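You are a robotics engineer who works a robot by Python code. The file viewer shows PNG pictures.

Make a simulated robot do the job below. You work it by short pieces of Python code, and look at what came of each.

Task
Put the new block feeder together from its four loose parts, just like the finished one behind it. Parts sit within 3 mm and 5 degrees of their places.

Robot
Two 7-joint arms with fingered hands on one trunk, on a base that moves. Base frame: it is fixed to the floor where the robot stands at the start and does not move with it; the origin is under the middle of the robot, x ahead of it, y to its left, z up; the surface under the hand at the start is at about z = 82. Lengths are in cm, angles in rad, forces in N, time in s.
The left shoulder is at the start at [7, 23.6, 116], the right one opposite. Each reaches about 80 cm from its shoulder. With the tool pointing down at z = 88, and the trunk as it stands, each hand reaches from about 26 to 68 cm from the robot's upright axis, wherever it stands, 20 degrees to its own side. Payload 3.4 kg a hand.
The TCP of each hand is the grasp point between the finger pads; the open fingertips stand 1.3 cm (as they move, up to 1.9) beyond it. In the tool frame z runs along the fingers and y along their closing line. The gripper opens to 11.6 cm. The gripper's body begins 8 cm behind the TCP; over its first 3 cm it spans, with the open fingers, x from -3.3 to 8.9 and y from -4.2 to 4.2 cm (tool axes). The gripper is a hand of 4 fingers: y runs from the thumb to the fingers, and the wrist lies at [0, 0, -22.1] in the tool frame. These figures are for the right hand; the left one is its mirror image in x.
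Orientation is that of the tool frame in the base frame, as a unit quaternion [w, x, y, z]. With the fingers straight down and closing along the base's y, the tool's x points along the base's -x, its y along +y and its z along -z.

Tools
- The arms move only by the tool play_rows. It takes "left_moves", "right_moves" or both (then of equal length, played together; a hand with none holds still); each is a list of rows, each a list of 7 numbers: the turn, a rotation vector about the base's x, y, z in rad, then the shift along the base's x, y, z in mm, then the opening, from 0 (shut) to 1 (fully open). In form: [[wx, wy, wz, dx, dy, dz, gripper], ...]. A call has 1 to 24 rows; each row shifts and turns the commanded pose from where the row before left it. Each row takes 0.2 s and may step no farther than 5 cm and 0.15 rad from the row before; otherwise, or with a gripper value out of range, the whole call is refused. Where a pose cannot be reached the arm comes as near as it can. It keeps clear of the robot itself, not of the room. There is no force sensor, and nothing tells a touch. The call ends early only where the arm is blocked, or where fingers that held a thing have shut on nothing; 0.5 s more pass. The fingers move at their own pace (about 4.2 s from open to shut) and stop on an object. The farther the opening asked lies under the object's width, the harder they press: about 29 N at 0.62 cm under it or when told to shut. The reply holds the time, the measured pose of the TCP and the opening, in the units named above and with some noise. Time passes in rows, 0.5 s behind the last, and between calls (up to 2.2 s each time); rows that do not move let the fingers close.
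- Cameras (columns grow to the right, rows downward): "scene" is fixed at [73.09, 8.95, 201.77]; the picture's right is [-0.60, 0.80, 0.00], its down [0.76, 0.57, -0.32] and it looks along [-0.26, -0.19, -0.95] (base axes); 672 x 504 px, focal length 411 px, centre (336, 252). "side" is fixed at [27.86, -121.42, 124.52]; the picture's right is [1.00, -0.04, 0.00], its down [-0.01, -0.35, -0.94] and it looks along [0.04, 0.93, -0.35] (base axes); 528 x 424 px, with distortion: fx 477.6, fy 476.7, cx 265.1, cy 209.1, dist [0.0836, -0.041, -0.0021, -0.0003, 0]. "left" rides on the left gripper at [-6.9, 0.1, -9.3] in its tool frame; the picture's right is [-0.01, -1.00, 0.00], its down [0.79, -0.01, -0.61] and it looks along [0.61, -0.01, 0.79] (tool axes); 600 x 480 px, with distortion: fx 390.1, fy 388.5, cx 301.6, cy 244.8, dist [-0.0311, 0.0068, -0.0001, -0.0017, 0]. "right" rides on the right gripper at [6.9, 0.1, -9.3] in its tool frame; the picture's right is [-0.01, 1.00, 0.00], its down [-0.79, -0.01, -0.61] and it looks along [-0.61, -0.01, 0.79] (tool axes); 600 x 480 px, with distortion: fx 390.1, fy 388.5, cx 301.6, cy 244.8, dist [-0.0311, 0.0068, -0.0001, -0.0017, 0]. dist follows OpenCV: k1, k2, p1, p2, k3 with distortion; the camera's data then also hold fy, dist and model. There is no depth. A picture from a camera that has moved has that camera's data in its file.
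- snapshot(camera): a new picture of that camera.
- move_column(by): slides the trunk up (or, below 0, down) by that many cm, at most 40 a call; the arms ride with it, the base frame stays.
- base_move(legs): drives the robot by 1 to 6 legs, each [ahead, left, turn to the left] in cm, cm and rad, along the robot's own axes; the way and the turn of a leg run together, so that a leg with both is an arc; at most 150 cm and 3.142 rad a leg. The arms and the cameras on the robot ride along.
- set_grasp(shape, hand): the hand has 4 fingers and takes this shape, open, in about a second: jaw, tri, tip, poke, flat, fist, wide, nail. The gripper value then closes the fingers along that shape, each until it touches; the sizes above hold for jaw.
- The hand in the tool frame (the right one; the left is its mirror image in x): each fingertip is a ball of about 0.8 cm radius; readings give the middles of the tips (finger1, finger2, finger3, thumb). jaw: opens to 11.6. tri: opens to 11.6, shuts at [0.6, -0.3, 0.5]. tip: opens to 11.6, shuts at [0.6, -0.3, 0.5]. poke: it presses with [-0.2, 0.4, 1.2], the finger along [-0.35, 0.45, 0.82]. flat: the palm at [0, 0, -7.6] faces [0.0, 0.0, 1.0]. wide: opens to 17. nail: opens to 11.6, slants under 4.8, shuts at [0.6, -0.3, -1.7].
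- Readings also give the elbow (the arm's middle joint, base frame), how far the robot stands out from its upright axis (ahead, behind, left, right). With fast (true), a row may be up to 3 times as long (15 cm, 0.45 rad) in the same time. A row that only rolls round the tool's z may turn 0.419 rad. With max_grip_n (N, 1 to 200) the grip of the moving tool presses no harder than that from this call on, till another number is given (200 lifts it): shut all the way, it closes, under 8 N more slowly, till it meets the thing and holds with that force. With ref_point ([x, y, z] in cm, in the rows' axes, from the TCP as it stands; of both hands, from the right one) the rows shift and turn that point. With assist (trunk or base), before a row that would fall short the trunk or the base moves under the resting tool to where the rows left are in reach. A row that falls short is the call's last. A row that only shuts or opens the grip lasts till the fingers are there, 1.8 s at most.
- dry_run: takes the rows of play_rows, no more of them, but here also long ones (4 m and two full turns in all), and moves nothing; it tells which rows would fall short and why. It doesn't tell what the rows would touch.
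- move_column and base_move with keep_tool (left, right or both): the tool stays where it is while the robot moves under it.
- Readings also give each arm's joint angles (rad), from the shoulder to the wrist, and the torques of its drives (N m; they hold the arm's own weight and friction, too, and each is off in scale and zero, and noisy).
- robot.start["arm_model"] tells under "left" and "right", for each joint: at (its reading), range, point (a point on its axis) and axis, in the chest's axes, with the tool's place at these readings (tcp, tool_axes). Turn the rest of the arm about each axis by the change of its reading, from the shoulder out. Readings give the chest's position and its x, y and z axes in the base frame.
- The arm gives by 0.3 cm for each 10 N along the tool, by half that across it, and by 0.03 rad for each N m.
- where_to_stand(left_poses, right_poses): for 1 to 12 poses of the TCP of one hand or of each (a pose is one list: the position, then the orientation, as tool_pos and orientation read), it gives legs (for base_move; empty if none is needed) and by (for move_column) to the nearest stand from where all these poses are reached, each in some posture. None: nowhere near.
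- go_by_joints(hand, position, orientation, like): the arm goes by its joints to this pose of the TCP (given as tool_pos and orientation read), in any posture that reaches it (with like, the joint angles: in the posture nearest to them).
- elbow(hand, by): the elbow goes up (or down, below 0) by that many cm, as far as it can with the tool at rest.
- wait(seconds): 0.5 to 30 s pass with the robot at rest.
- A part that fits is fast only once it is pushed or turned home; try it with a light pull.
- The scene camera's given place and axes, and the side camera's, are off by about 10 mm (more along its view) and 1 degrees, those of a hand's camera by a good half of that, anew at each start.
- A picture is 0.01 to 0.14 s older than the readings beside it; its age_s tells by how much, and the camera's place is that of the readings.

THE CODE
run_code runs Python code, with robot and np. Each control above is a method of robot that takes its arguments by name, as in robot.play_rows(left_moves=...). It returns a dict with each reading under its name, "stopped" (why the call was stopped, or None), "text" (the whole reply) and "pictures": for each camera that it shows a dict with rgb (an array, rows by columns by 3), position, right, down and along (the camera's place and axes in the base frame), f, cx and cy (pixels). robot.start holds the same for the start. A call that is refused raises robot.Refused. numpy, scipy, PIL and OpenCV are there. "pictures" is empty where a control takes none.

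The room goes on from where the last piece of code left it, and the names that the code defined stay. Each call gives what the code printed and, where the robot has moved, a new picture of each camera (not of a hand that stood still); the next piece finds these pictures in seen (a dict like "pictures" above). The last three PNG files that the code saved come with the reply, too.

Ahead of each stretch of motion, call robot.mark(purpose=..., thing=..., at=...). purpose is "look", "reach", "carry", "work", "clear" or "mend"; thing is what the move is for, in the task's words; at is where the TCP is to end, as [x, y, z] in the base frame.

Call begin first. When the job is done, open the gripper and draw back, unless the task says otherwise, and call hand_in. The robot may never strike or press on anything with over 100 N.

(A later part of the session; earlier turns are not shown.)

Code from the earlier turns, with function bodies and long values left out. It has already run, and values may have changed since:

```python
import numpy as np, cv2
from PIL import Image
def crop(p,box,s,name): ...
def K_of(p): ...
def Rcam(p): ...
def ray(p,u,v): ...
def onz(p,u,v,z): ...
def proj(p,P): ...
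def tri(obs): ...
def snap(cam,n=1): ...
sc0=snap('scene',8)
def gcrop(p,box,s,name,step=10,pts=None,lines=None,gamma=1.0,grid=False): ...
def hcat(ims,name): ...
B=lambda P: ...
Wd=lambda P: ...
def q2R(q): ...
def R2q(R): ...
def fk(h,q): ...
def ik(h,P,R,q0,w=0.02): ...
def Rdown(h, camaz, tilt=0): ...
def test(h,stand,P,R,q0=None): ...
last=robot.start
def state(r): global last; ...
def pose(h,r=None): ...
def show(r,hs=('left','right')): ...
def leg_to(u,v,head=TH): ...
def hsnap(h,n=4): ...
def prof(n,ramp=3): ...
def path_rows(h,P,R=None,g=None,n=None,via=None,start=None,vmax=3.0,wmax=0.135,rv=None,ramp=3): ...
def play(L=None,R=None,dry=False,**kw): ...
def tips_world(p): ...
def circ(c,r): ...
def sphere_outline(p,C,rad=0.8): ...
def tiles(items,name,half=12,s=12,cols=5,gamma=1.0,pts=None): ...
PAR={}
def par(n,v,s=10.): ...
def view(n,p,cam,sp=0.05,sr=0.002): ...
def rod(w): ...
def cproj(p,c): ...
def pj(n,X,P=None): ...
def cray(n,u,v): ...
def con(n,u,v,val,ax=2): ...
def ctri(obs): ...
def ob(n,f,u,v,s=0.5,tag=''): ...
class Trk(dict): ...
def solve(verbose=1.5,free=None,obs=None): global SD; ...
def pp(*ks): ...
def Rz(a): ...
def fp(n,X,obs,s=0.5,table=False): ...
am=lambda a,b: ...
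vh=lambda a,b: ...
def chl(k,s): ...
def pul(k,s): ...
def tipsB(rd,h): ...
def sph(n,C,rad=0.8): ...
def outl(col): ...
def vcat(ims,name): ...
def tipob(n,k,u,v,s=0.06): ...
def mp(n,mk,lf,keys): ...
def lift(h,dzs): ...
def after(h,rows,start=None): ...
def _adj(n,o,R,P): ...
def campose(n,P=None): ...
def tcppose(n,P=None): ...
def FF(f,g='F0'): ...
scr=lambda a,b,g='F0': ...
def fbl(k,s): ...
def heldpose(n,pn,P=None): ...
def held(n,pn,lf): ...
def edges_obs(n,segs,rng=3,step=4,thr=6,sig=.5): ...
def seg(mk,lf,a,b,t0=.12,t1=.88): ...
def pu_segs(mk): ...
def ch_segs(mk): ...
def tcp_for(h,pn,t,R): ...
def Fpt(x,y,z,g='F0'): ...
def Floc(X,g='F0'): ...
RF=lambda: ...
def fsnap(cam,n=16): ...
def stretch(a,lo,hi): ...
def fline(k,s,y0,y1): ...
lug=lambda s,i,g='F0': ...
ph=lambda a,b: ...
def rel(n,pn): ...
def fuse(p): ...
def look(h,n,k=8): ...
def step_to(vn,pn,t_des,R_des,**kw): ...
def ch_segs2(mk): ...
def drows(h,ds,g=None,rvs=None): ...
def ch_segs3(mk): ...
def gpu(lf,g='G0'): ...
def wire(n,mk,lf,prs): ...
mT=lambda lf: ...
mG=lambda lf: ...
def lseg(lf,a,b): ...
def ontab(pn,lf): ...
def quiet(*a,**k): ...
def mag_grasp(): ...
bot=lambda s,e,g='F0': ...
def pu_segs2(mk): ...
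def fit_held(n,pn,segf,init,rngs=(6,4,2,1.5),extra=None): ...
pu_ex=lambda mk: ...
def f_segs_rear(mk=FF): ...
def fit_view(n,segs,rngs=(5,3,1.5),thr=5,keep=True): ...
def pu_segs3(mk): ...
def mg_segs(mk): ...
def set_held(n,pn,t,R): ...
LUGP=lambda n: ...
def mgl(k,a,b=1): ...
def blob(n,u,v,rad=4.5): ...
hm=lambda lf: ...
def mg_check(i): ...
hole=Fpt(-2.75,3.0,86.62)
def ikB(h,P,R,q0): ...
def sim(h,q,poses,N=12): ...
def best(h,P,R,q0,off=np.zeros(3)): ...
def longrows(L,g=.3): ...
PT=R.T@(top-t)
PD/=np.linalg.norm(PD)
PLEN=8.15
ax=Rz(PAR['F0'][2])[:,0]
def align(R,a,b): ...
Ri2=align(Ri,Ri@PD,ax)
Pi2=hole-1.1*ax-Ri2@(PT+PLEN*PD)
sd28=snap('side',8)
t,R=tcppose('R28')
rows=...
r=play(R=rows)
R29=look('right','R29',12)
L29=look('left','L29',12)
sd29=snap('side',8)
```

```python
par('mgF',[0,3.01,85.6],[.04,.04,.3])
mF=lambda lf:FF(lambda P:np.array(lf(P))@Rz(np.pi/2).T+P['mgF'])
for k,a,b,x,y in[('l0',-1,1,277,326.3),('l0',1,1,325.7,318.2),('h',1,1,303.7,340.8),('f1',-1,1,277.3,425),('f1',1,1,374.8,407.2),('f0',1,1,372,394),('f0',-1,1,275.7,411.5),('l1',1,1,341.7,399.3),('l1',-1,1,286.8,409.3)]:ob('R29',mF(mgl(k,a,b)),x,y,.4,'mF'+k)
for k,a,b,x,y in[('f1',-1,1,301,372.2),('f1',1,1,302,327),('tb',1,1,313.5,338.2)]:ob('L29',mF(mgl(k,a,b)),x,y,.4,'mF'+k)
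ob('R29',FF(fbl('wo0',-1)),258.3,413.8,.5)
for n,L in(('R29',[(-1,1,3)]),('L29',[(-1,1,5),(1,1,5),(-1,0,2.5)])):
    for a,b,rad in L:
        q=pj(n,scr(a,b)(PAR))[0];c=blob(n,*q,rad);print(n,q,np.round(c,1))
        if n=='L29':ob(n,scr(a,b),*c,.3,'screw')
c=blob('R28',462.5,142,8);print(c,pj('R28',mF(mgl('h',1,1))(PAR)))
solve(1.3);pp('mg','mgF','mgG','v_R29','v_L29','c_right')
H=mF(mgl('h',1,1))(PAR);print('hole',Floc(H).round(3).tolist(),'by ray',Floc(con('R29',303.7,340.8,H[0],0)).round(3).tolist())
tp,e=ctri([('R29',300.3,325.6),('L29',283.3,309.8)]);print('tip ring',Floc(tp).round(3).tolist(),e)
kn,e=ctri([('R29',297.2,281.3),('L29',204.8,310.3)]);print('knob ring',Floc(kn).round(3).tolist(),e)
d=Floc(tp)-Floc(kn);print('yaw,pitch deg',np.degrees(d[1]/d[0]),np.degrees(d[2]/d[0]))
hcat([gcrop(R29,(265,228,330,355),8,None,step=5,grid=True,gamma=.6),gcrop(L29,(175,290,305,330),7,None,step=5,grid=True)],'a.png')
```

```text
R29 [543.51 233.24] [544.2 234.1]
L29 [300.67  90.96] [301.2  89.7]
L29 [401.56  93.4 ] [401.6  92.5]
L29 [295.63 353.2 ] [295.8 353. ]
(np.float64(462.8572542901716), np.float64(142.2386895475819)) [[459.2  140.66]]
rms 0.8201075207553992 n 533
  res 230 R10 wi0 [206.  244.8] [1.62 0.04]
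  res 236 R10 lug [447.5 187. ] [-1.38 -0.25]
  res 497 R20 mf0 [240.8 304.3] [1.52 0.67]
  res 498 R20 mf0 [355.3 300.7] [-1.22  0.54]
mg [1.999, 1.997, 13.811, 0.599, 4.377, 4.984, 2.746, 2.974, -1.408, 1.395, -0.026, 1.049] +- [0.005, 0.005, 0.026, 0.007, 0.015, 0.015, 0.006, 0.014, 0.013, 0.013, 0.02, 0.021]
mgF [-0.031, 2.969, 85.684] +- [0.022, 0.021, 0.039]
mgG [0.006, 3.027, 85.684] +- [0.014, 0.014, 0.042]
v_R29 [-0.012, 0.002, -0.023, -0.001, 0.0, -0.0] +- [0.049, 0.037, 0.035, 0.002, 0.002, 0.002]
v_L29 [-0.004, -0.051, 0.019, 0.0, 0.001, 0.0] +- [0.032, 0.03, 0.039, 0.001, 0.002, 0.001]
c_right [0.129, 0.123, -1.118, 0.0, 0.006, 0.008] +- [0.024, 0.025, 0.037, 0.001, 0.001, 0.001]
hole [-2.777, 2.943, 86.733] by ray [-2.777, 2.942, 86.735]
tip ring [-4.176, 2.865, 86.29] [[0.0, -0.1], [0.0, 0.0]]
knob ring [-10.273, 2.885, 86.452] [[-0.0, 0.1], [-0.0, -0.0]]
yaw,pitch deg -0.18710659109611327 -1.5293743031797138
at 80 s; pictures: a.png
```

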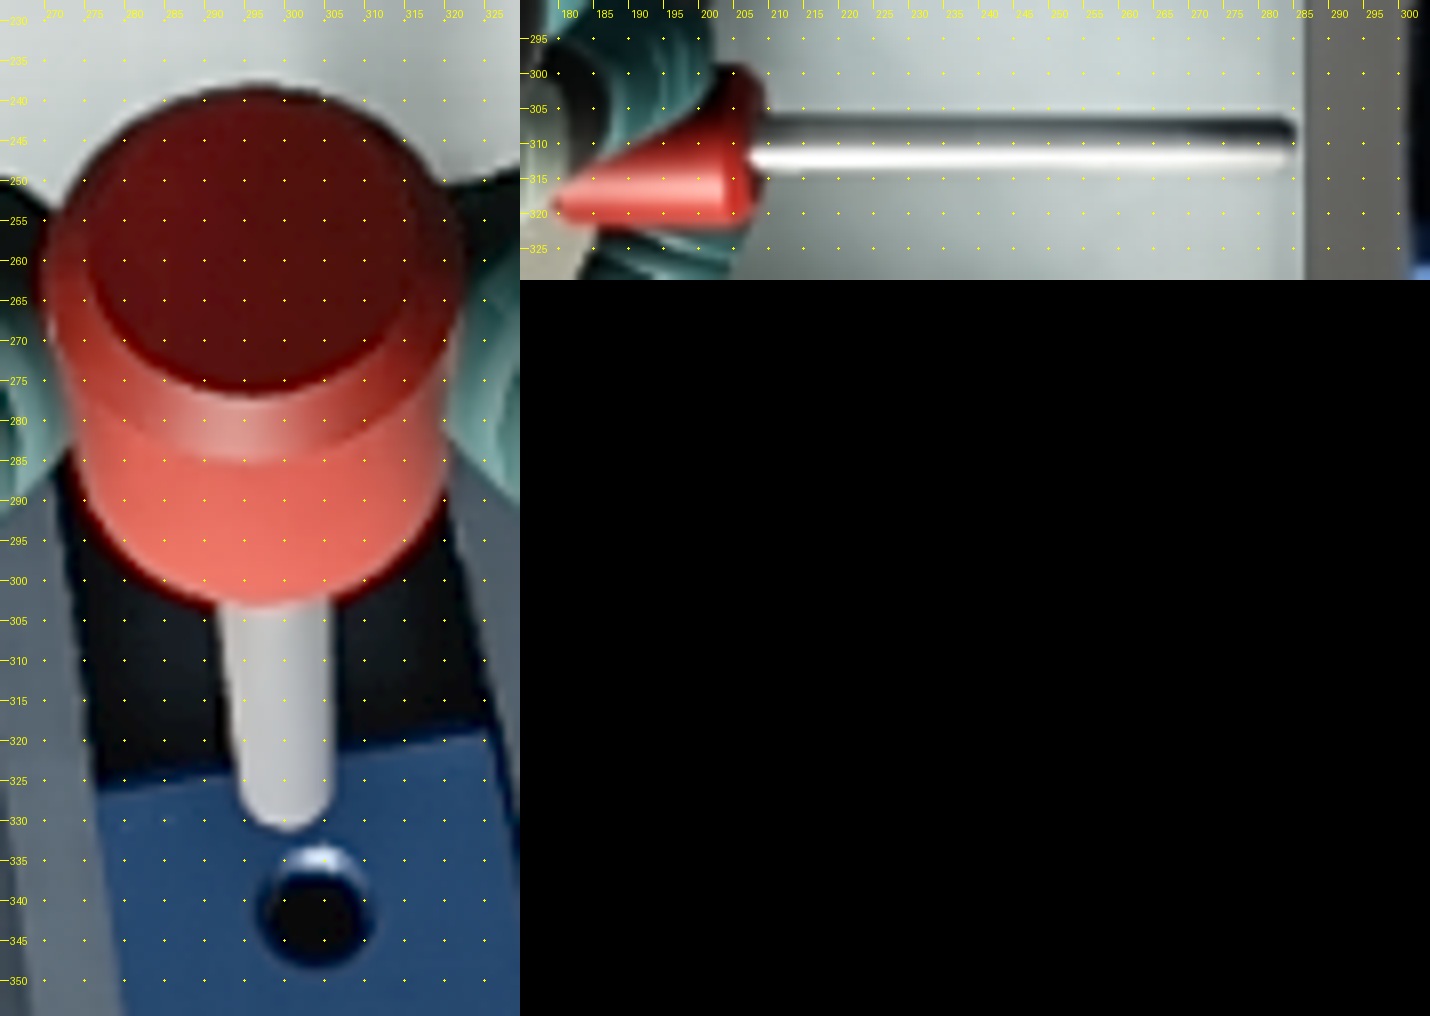

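```python
t,R=tcppose('R29');dv=(tp-kn)/np.linalg.norm(tp-kn);TIPL=R.T@(tp-t)
Rn=align(R,dv,ax);Pn=Fpt(-3.1,2.96,86.73)-Rn@TIPL
rows=path_rows('right',Pn,Rn,n=4,start=(t,R));print(np.sum(rows,0))
r=play(R=rows)
R30=look('right','R30',12);L30=look('left','L30',12)
hcat([gcrop(R30,(260,228,340,355),8,None,step=5,grid=True,gamma=.6),gcrop(L30,(185,290,315,335),6.5,None,step=5,grid=True)],'a.png')
```

```text
[-0.01 -0.02  0.   10.29 -3.52  2.06  0.  ]
t 81.2 stopped None base [14.35 40.28] -0.419 chest z 116.17
right [44.14 43.51 86.41] x [-0.906, 0.076, -0.416] z [0.422, 0.12, -0.898] w 0.43 q [1.374, 0.202, -1.827, 2.279, -2.356, 1.59, -2.566] 
   tips [[1.9, 0.75, 0.34], [-1.91, 1.51, 0.51], [-1.88, -1.47, 0.48], [1.92, -0.68, 0.41]] tq [8.6, -0.96, 5.17, 1.25, -0.32, 0.12, 0.05]
at 81 s; pictures: scene, right, side, a.png
```

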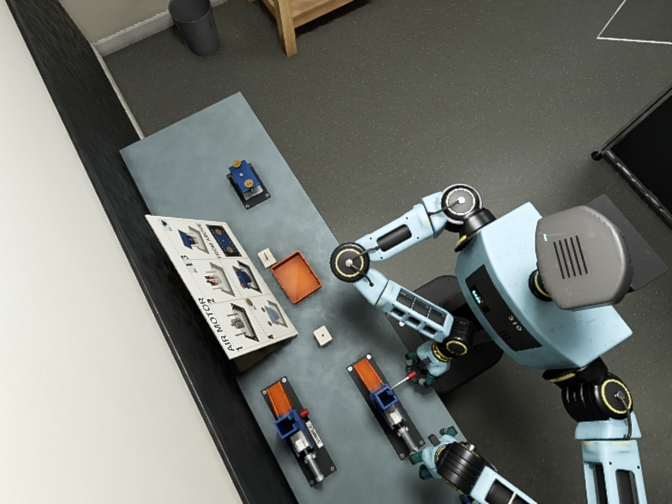

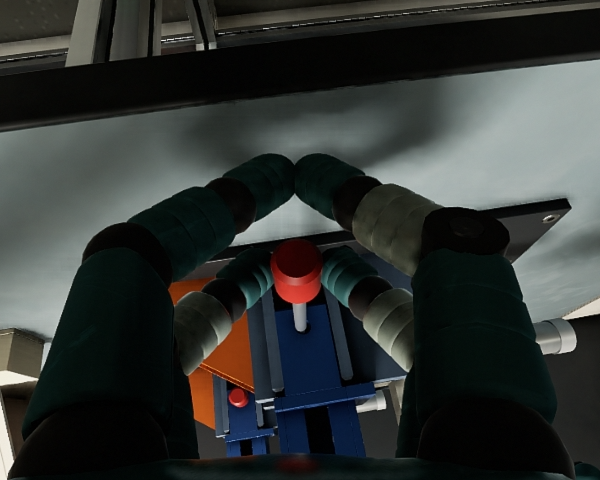

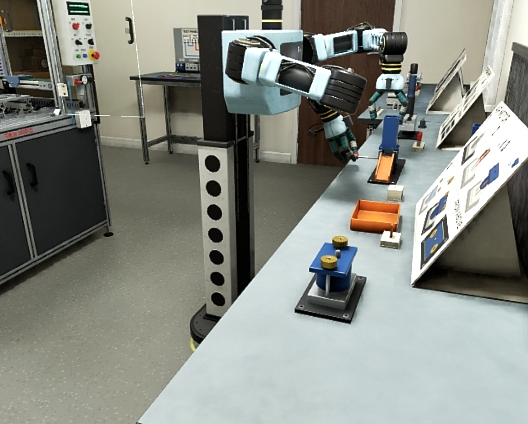

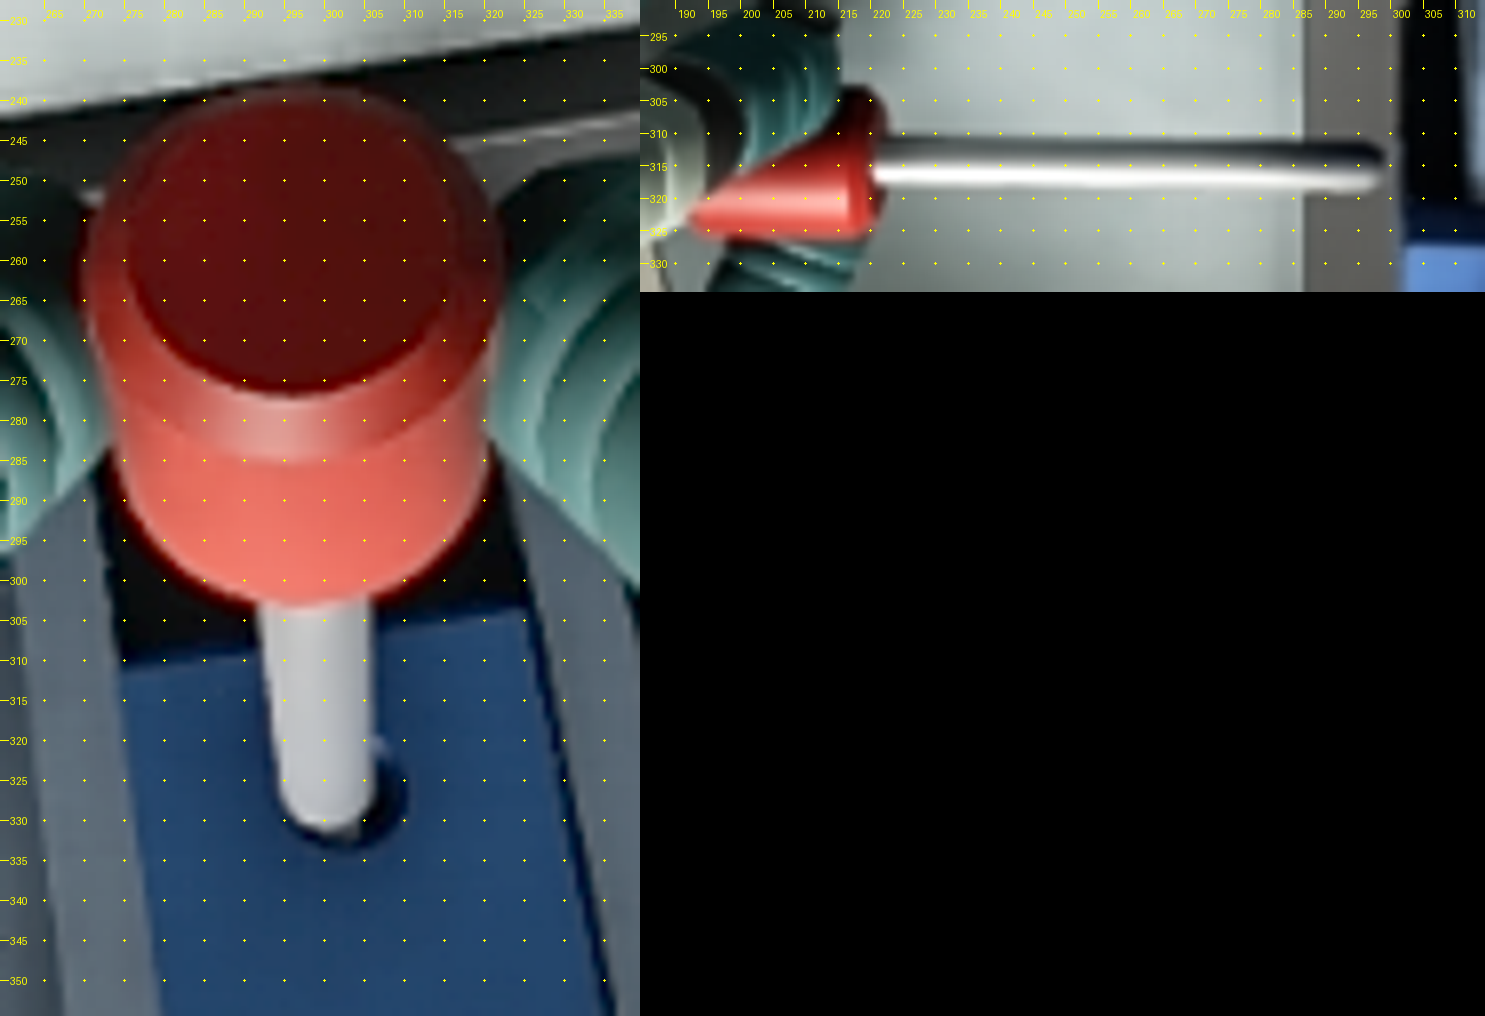

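```python
for k,a,b,x,y in[('l0',-1,1,274.5,311.5),('l0',1,1,325.3,303.2),('h',1,1,302.8,326.1)]:ob('R30',mF(mgl(k,a,b)),x,y,.4,'mF'+k)
for a,b,rad in[(-1,1,5),(1,1,5),(-1,0,2.5)]:ob('L30',scr(a,b),*blob('L30',*pj('L30',scr(a,b)(PAR))[0],rad),.3,'screw')
quiet(free=['v_R30','v_L30'])
tp,e=ctri([('R30',300.3,325.6),('L30',297.3,315.3)]);kn,e2=ctri([('R30',297.2,281.3),('L30',218,314.4)]);print(Floc(tp),Floc(kn),e,e2)
c=Fpt(Floc(tp)[0]+.05,2.97,86.73)-tp;print(c)
robot.mark(purpose='work',thing='pin',at=Wd(tcppose('R30')[0]+6.2*ax).tolist())
r=play(R=drows('right',[c,.15*ax,.25*ax,.3*ax,.3*ax,.3*ax,.2*ax]))
R31=look('right','R31',8);L31=look('left','L31',8)
hcat([gcrop(R31,(260,228,340,355),8,None,step=5,grid=True,gamma=.6),gcrop(L31,(185,290,315,380),6.5,None,step=5,grid=True)],'a.png')
```

```text
[-3.09  2.81 86.78] [-9.21  2.81 86.79] [[-0.1, 0.1], [-0.0, -0.1]] [[-0.0, 0.0], [-0.0, -0.0]]
[ 0.05  0.16 -0.05]
t 83.2 stopped None base [14.35 40.28] -0.419 chest z 116.17
right [45.73 43.79 86.45] x [-0.905, 0.076, -0.418] z [0.424, 0.119, -0.898] w 0.43 q [1.386, 0.213, -1.817, 2.241, -2.34, 1.557, -2.606] 
   tips [[1.9, 0.75, 0.34], [-1.91, 1.51, 0.51], [-1.88, -1.47, 0.48], [1.92, -0.68, 0.41]] tq [8.06, -1.1, 5.38, 1.09, -0.44, 0.0, 0.09]
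at 83 s; pictures: scene, right, side, a.png
```

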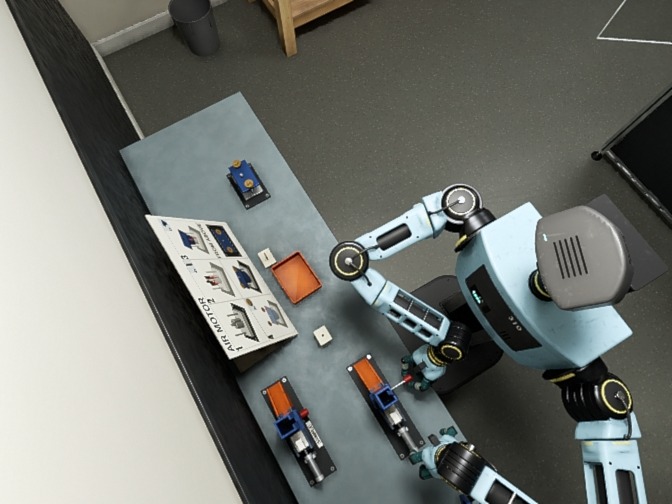

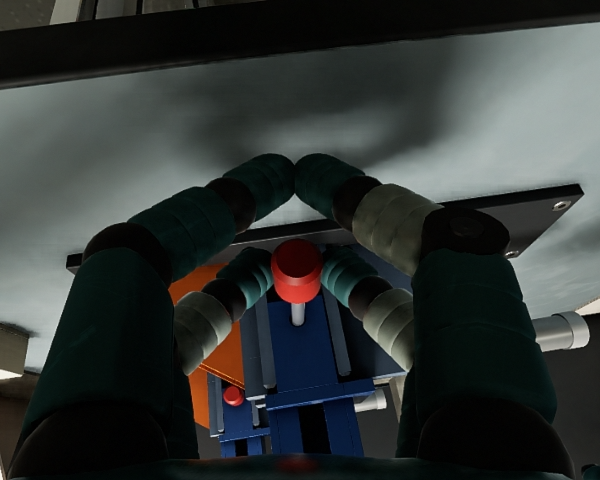

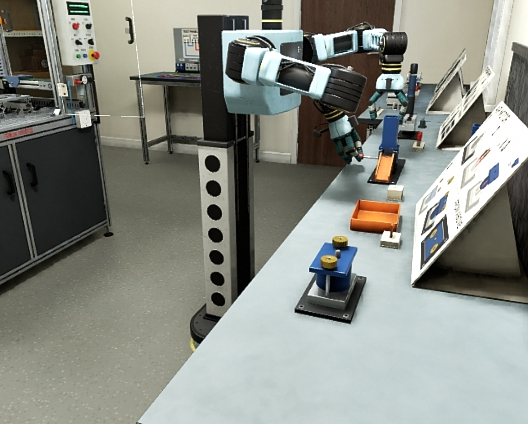

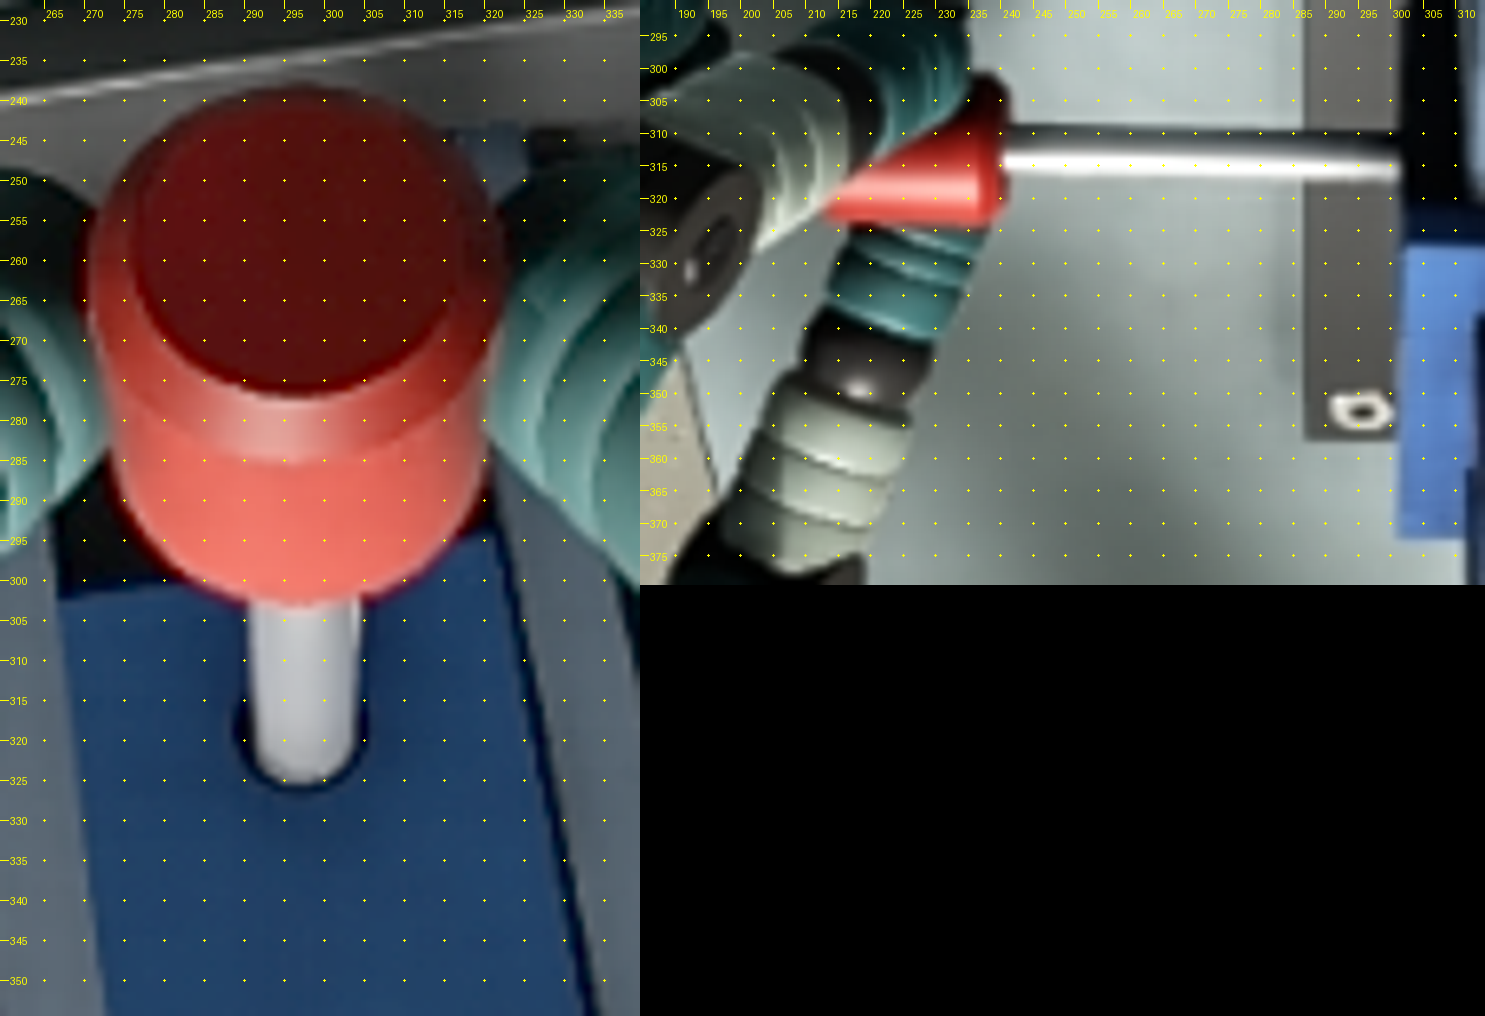

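```python
rows=drows('right',[.25*ax+[0,-.06,-.02],.45*ax+[0,-.05,-.02]]+[k*ax for k in(.55,.55,.55,.5,.4,.35,.3,.25)])
r=play(R=rows)
R32=look('right','R32',8);L32=look('left','L32',8)
hcat([gcrop(R32,(240,228,360,355),6,None,step=10,grid=True,gamma=.6),gcrop(L32,(250,280,390,380),5.5,None,step=10,grid=True,gamma=.7)],'a.png')
```

```text
t 85.7 stopped None base [14.35 40.28] -0.419 chest z 116.17
right [49.94 43.6  86.22] x [-0.905, 0.076, -0.418] z [0.424, 0.119, -0.898] w 0.47 q [1.417, 0.262, -1.805, 2.147, -2.307, 1.461, -2.719] 
   tips [[1.9, 0.75, 0.34], [-1.91, 1.51, 0.51], [-1.88, -1.47, 0.48], [1.92, -0.68, 0.41]] tq [9.32, 0.42, 5.47, 0.42, -0.44, 0.04, 0.1]
at 86 s; pictures: scene, right, side, a.png
```

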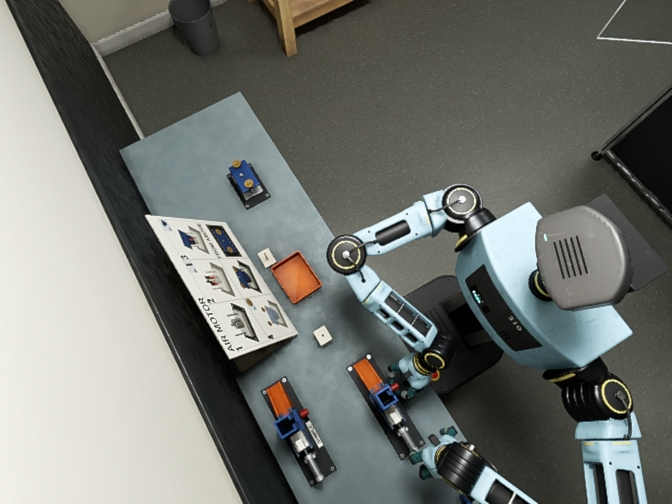

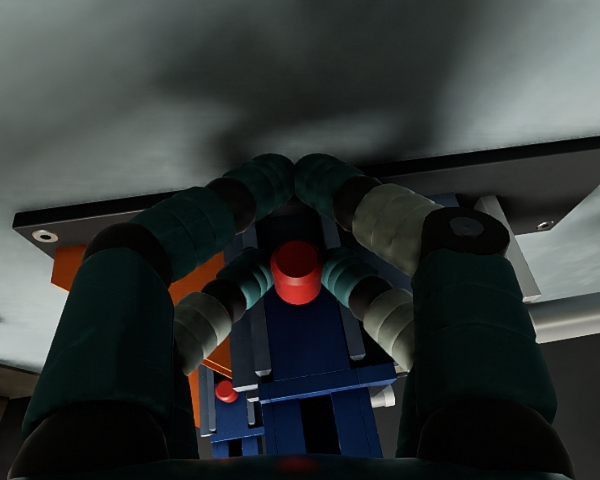

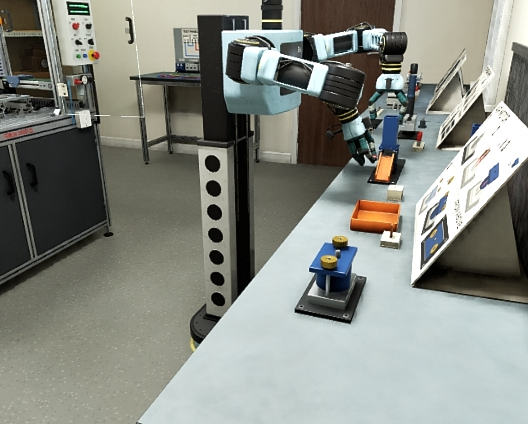

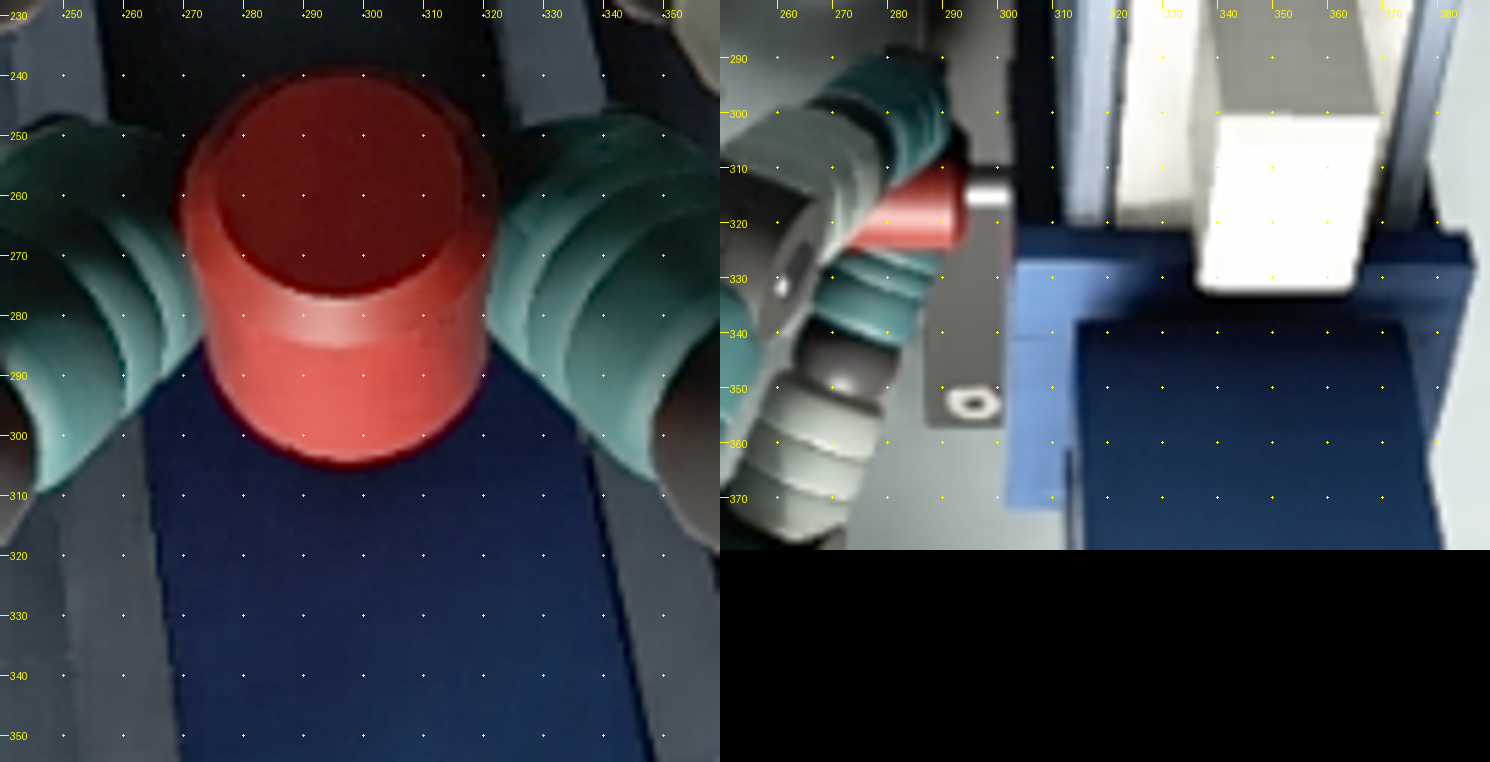

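```python
r=play(R=drows('right',[.2*ax+[0,0,.04],.25*ax+[0,0,.03],.17*ax,.1*ax]))
R33=look('right','R33',8);L33=look('left','L33',8)
hcat([gcrop(R33,(240,228,360,355),6,None,step=10,grid=True,gamma=.6),gcrop(L33,(250,280,390,380),5.5,None,step=10,grid=True,gamma=.7)],'a.png')
```

```text
t 86.6 stopped None base [14.35 40.28] -0.419 chest z 116.17
right [50.47 43.57 86.39] x [-0.907, 0.072, -0.415] z [0.421, 0.119, -0.899] w 0.47 q [1.422, 0.267, -1.799, 2.133, -2.299, 1.449, -2.735] 
   tips [[1.9, 0.75, 0.34], [-1.91, 1.51, 0.51], [-1.88, -1.47, 0.48], [1.92, -0.68, 0.41]] tq [10.26, -0.53, 6.5, 0.34, -0.66, 0.0, 0.03]
at 87 s; pictures: scene, right, side, a.png
```

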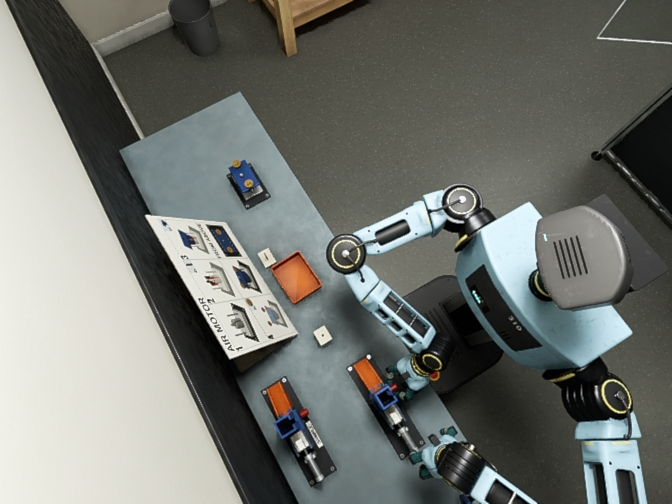

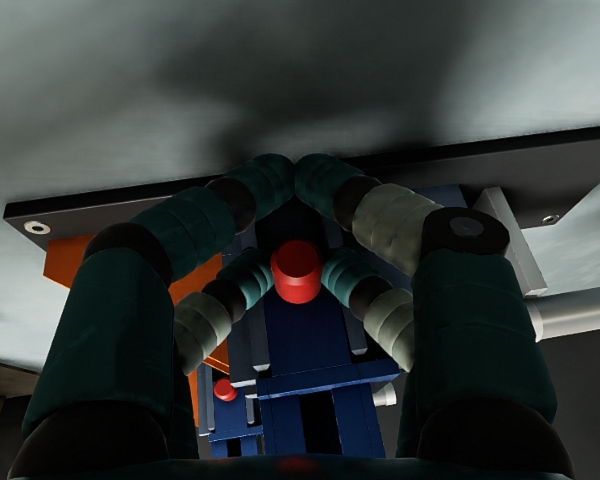

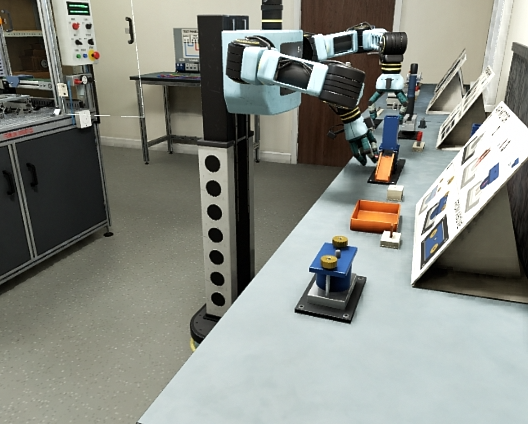

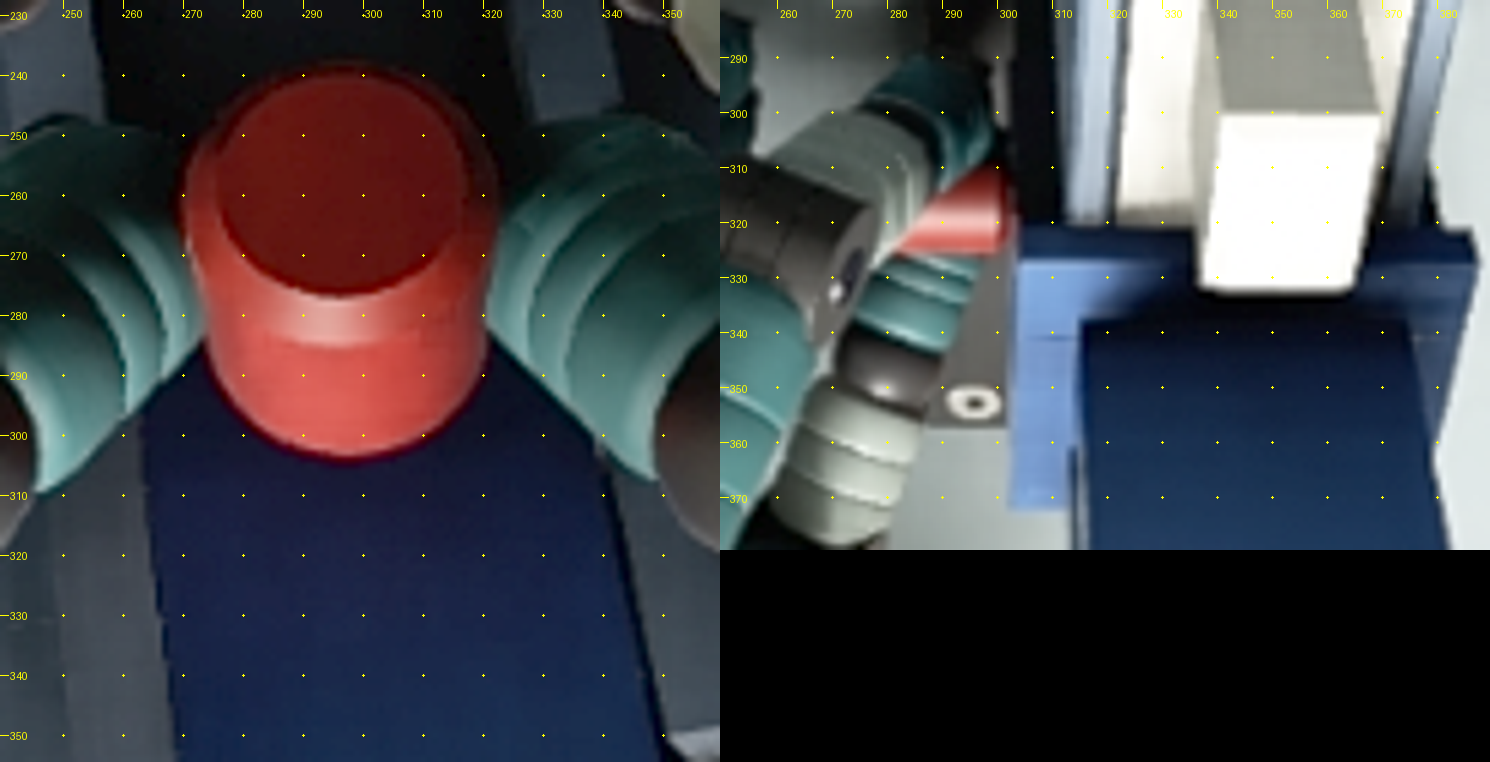

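```python
t,R=tcppose('R33');Pe=np.array([44.5,44,96.])
robot.mark(purpose='clear',thing='pin',at=Wd(Pe).tolist())
r=play(R=[[0,0,0,0,0,0,.32]])
rows=path_rows('right',Pe,R,0.7,n=9,start=(t,R),via=[t+[-3,0,2]])
d=robot.dry_run(right_moves=rows);print(d['text'][:200])
if 'every row is in reach' in d['text']: r=play(R=rows)
R34=look('right','R34',10);L34=look('left','L34',10);sc34=snap('scene',8);sd34=snap('side',8)
gcrop(sc34,(250,310,440,495),6,'a.png',step=20)
gcrop(L34,(255,220,405,430),5.5,'b.png',grid=True,gamma=.8)
gcrop(R34,(100,130,520,460),3,'c.png',step=20,gamma=.7)
```

```text
t 87.6 stopped None base [14.35 40.28] -0.419 chest z 116.17
right [50.53 43.54 86.28] x [-0.906, 0.075, -0.417] z [0.423, 0.116, -0.899] w 3.64 q [1.422, 0.267, -1.801, 2.129, -2.3, 1.447, -2.737] 
   tips [[1.96, 2.66, 0.5], [-1.91, 2.74, 0.46], [-1.95, -2.65, 0.55], [1.94, -2.7, 0.49]] tq [8.96, 0.05, 5.63, 0.92, -0.33, 0.0, 0.12]
every row is in reach
right fingertips at the last pose, as now bent (base frame): [[57.5, 27.4, 95.1], [60.6, 25.8, 96.7], [58.6, 20.9, 95.9], [55.5, 22.5, 94.4]]
t 90.0 stopped None base [14.35 40.28] -0.419 chest z 115.89
right [44.71 43.94 96.03] x [-0.906, 0.075, -0.417] z [0.423, 0.116, -0.899] w 8.18 q [1.559, 0.192, -1.571, 2.321, -2.026, 1.686, -2.599] 
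   tips [[1.93, 4.79, 0.41], [-1.95, 4.81, 0.46], [-1.92, -4.79, 0.58], [1.92, -4.89, 0.53]] tq [8.72, 0.64, 5.67, -0.37, -0.29, 0.03, 0.06]
at 90 s; pictures: scene, right, side, a.png, b.png, c.png
```

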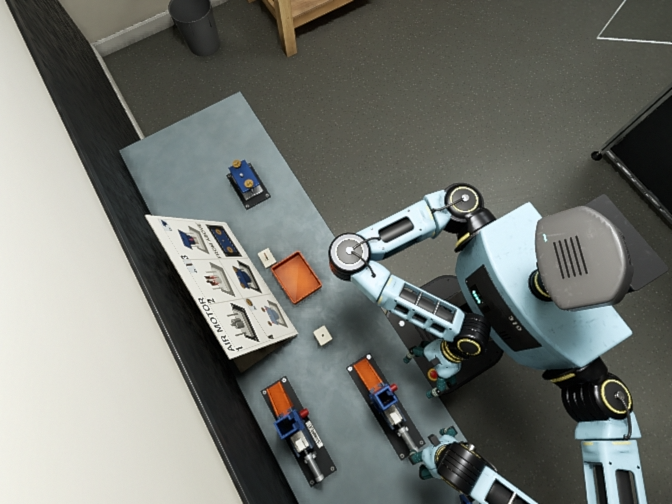

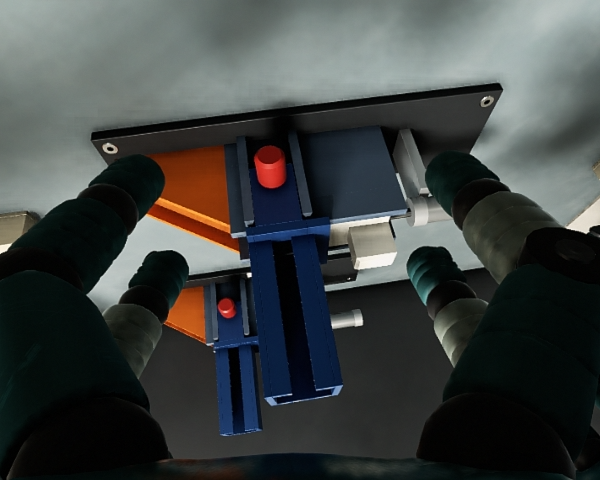

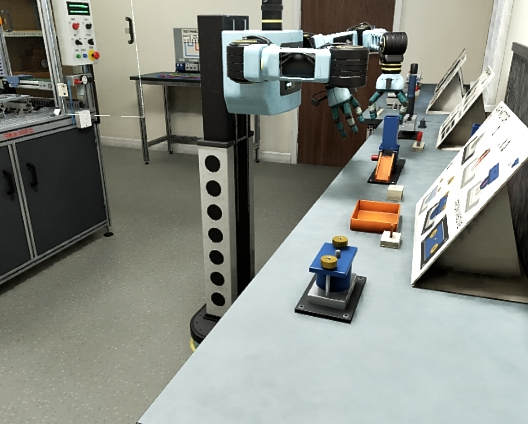

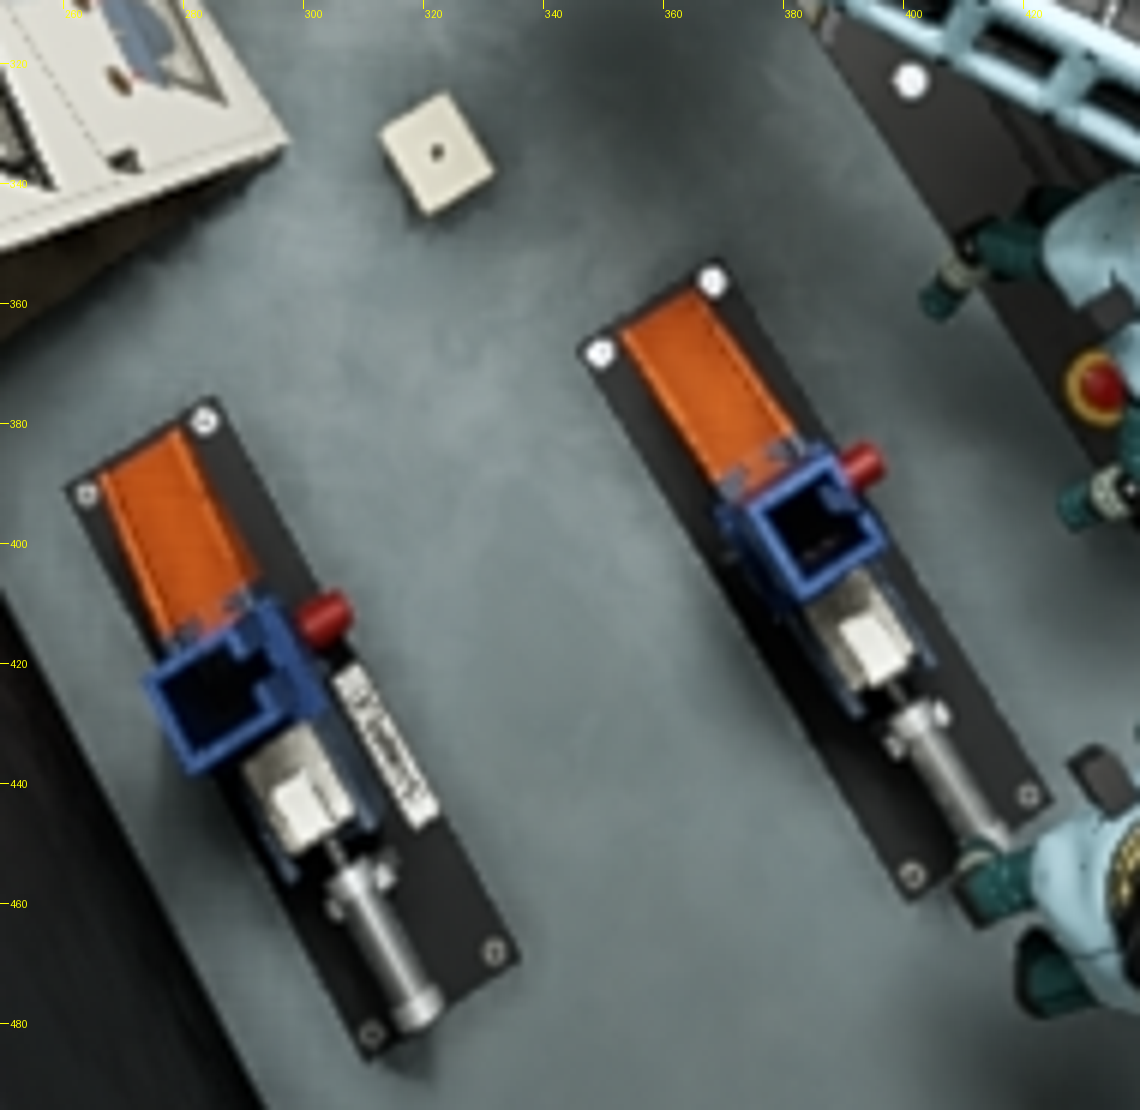

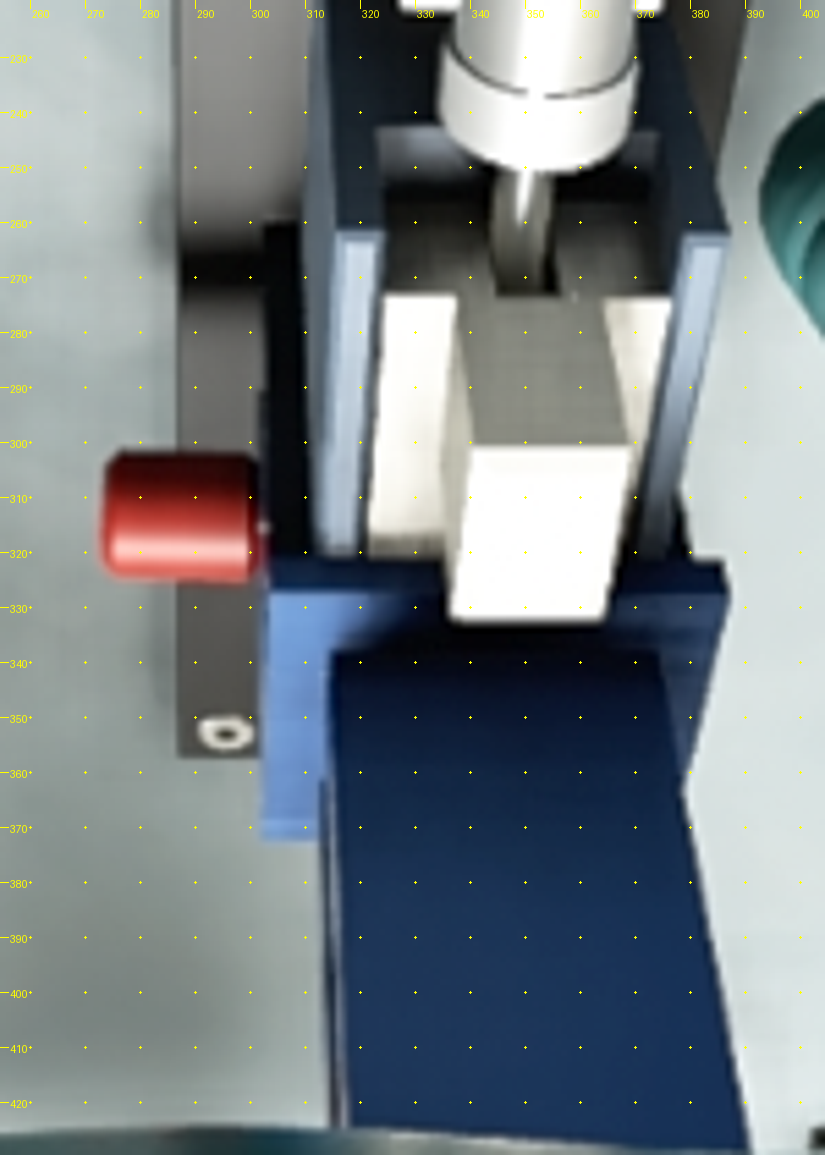

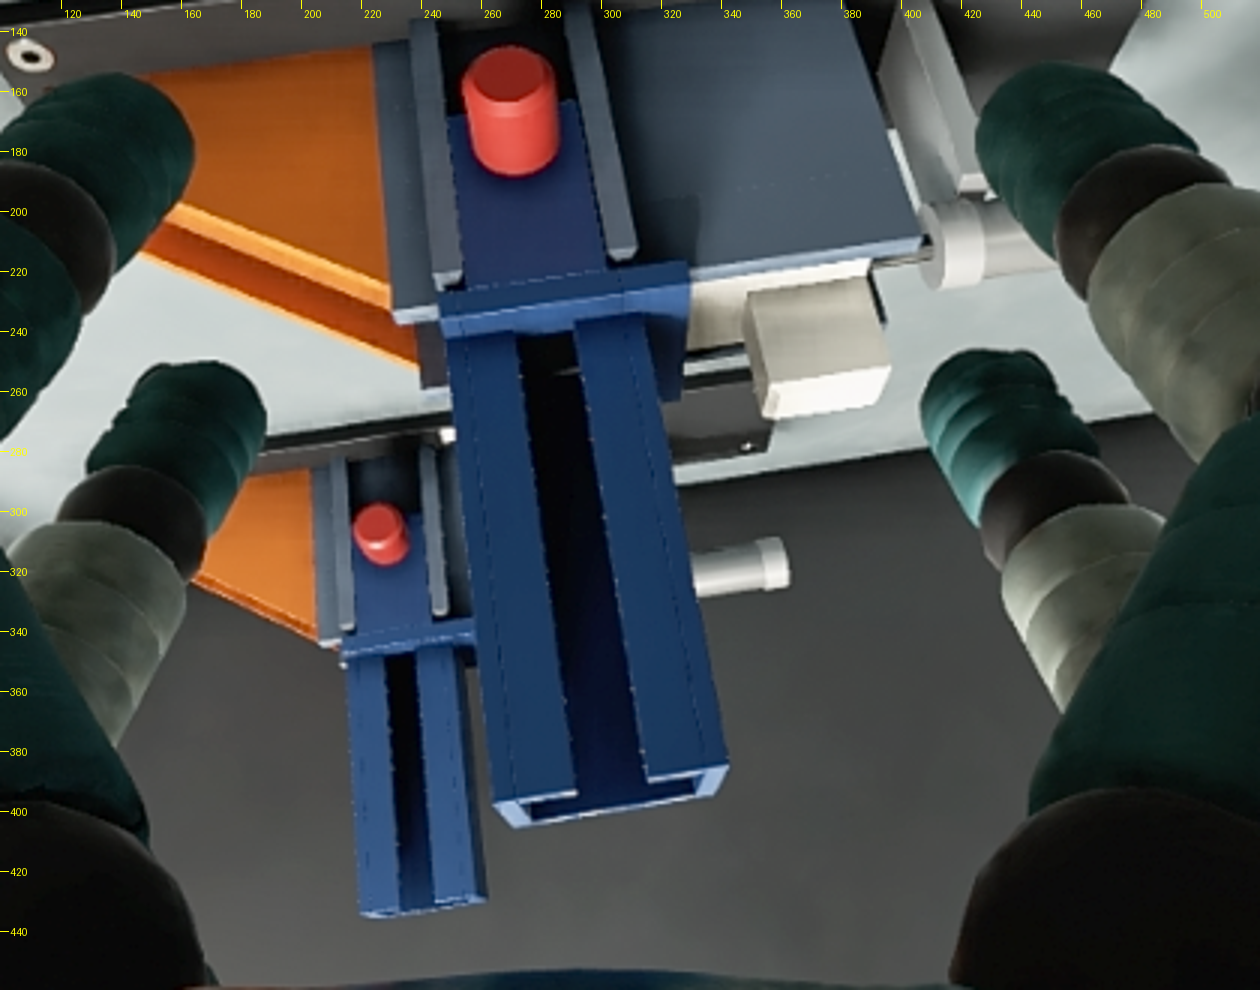

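```python
o=[]
for n,L in(('R34',[(-1,0,4.5),(-1,1,4)]),('L34',[(-1,1,5),(1,1,5),(-1,0,2.5)])):
    for a,b,rad in L:o.append((n,scr(a,b),np.array(blob(n,*pj(n,scr(a,b)(PAR))[0],rad)),.3,'s'))
o+=[('R34',FF(fbl('wo1',-1)),np.array([405.7,208.3]),.5,''),('R34',FF(fbl('wo0',-1)),np.array([230.3,233.3]),.5,''),('L34',FF(fbl('wo1',-1)),np.array([315.3,261]),.5,''),('L34',FF(fbl('wo1',1)),np.array([387.3,261.7]),.5,'')]
print(quiet(free=['v_R34','v_L34'],obs=o))
X,e=ctri([('R34',269,154.3),('L34',273.6,312.8)]);print('knob end new',Floc(X),e)
X,e=ctri([('R12',505.8,39),('R13',119.5,148.3),('R34',225.8,303.8)]);print('knob end sample',Floc(X,'G0'),e)
X,e=ctri([('R34',396.3,251.5),('L34',340.3,300.5)]);print('tab corner new',Floc(X),e,'sample',Floc(gpu(pul('tr',1))(PAR),'G0'))
view('sc34',sc34,'scene')
X,e=ctri([('R34',263.5,397),('sc34',388,384.3)]);print('magazine top corner new',Floc(X),e,'sample',Floc(mG(mgl('t',-1,1))(PAR),'G0'))
X,e=ctri([('R34',329.7,223.7),('L34',303,327)]);print('flange corner new',Floc(X),e,'sample',Floc(mG(mgl('f1',1,1))(PAR),'G0'))
print('chute top corner new',Floc(con('R34',229.5,227.7,Fpt(-2,0,0)[0],0)),'sample',Floc(con('R13',152.3,85.5,Fpt(-2,0,0,'G0')[0],0),'G0'))
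df=np.abs(sc34['rgb'].astype(int)-sc0['rgb']).max(2).astype(np.uint8);Image.fromarray(df).resize((1344,1008)).save('a.png')
```

```text
rms 1.3221208957498214 n 9
  res 5 R34  [405.7 208.3] [1.59 0.18]
knob end new [-4.92  2.99 86.69] [[-0.2, 0.4], [-0.2, -0.3]]
knob end sample [-5.05  3.02 86.63] [[0.0, -0.5], [-0.4, -0.3], [-0.4, -0.1]]
tab corner new [-0.77 10.   92.14] [[0.0, -0.1], [0.0, 0.1]] sample [-0.8  10.07 92.1 ]
magazine top corner new [-2.01  0.92 99.53] [[-1.5, 0.1], [0.1, 0.3]] sample [-1.99  1.03 99.49]
flange corner new [-2.73  5.96 90.62] [[-0.0, 0.1], [-0.0, -0.0]] sample [-2.74  6.   90.67]
chute top corner new [-2.   -0.01 89.49] sample [-2.   -0.03 89.3 ]
at 90 s; pictures: a.png
```

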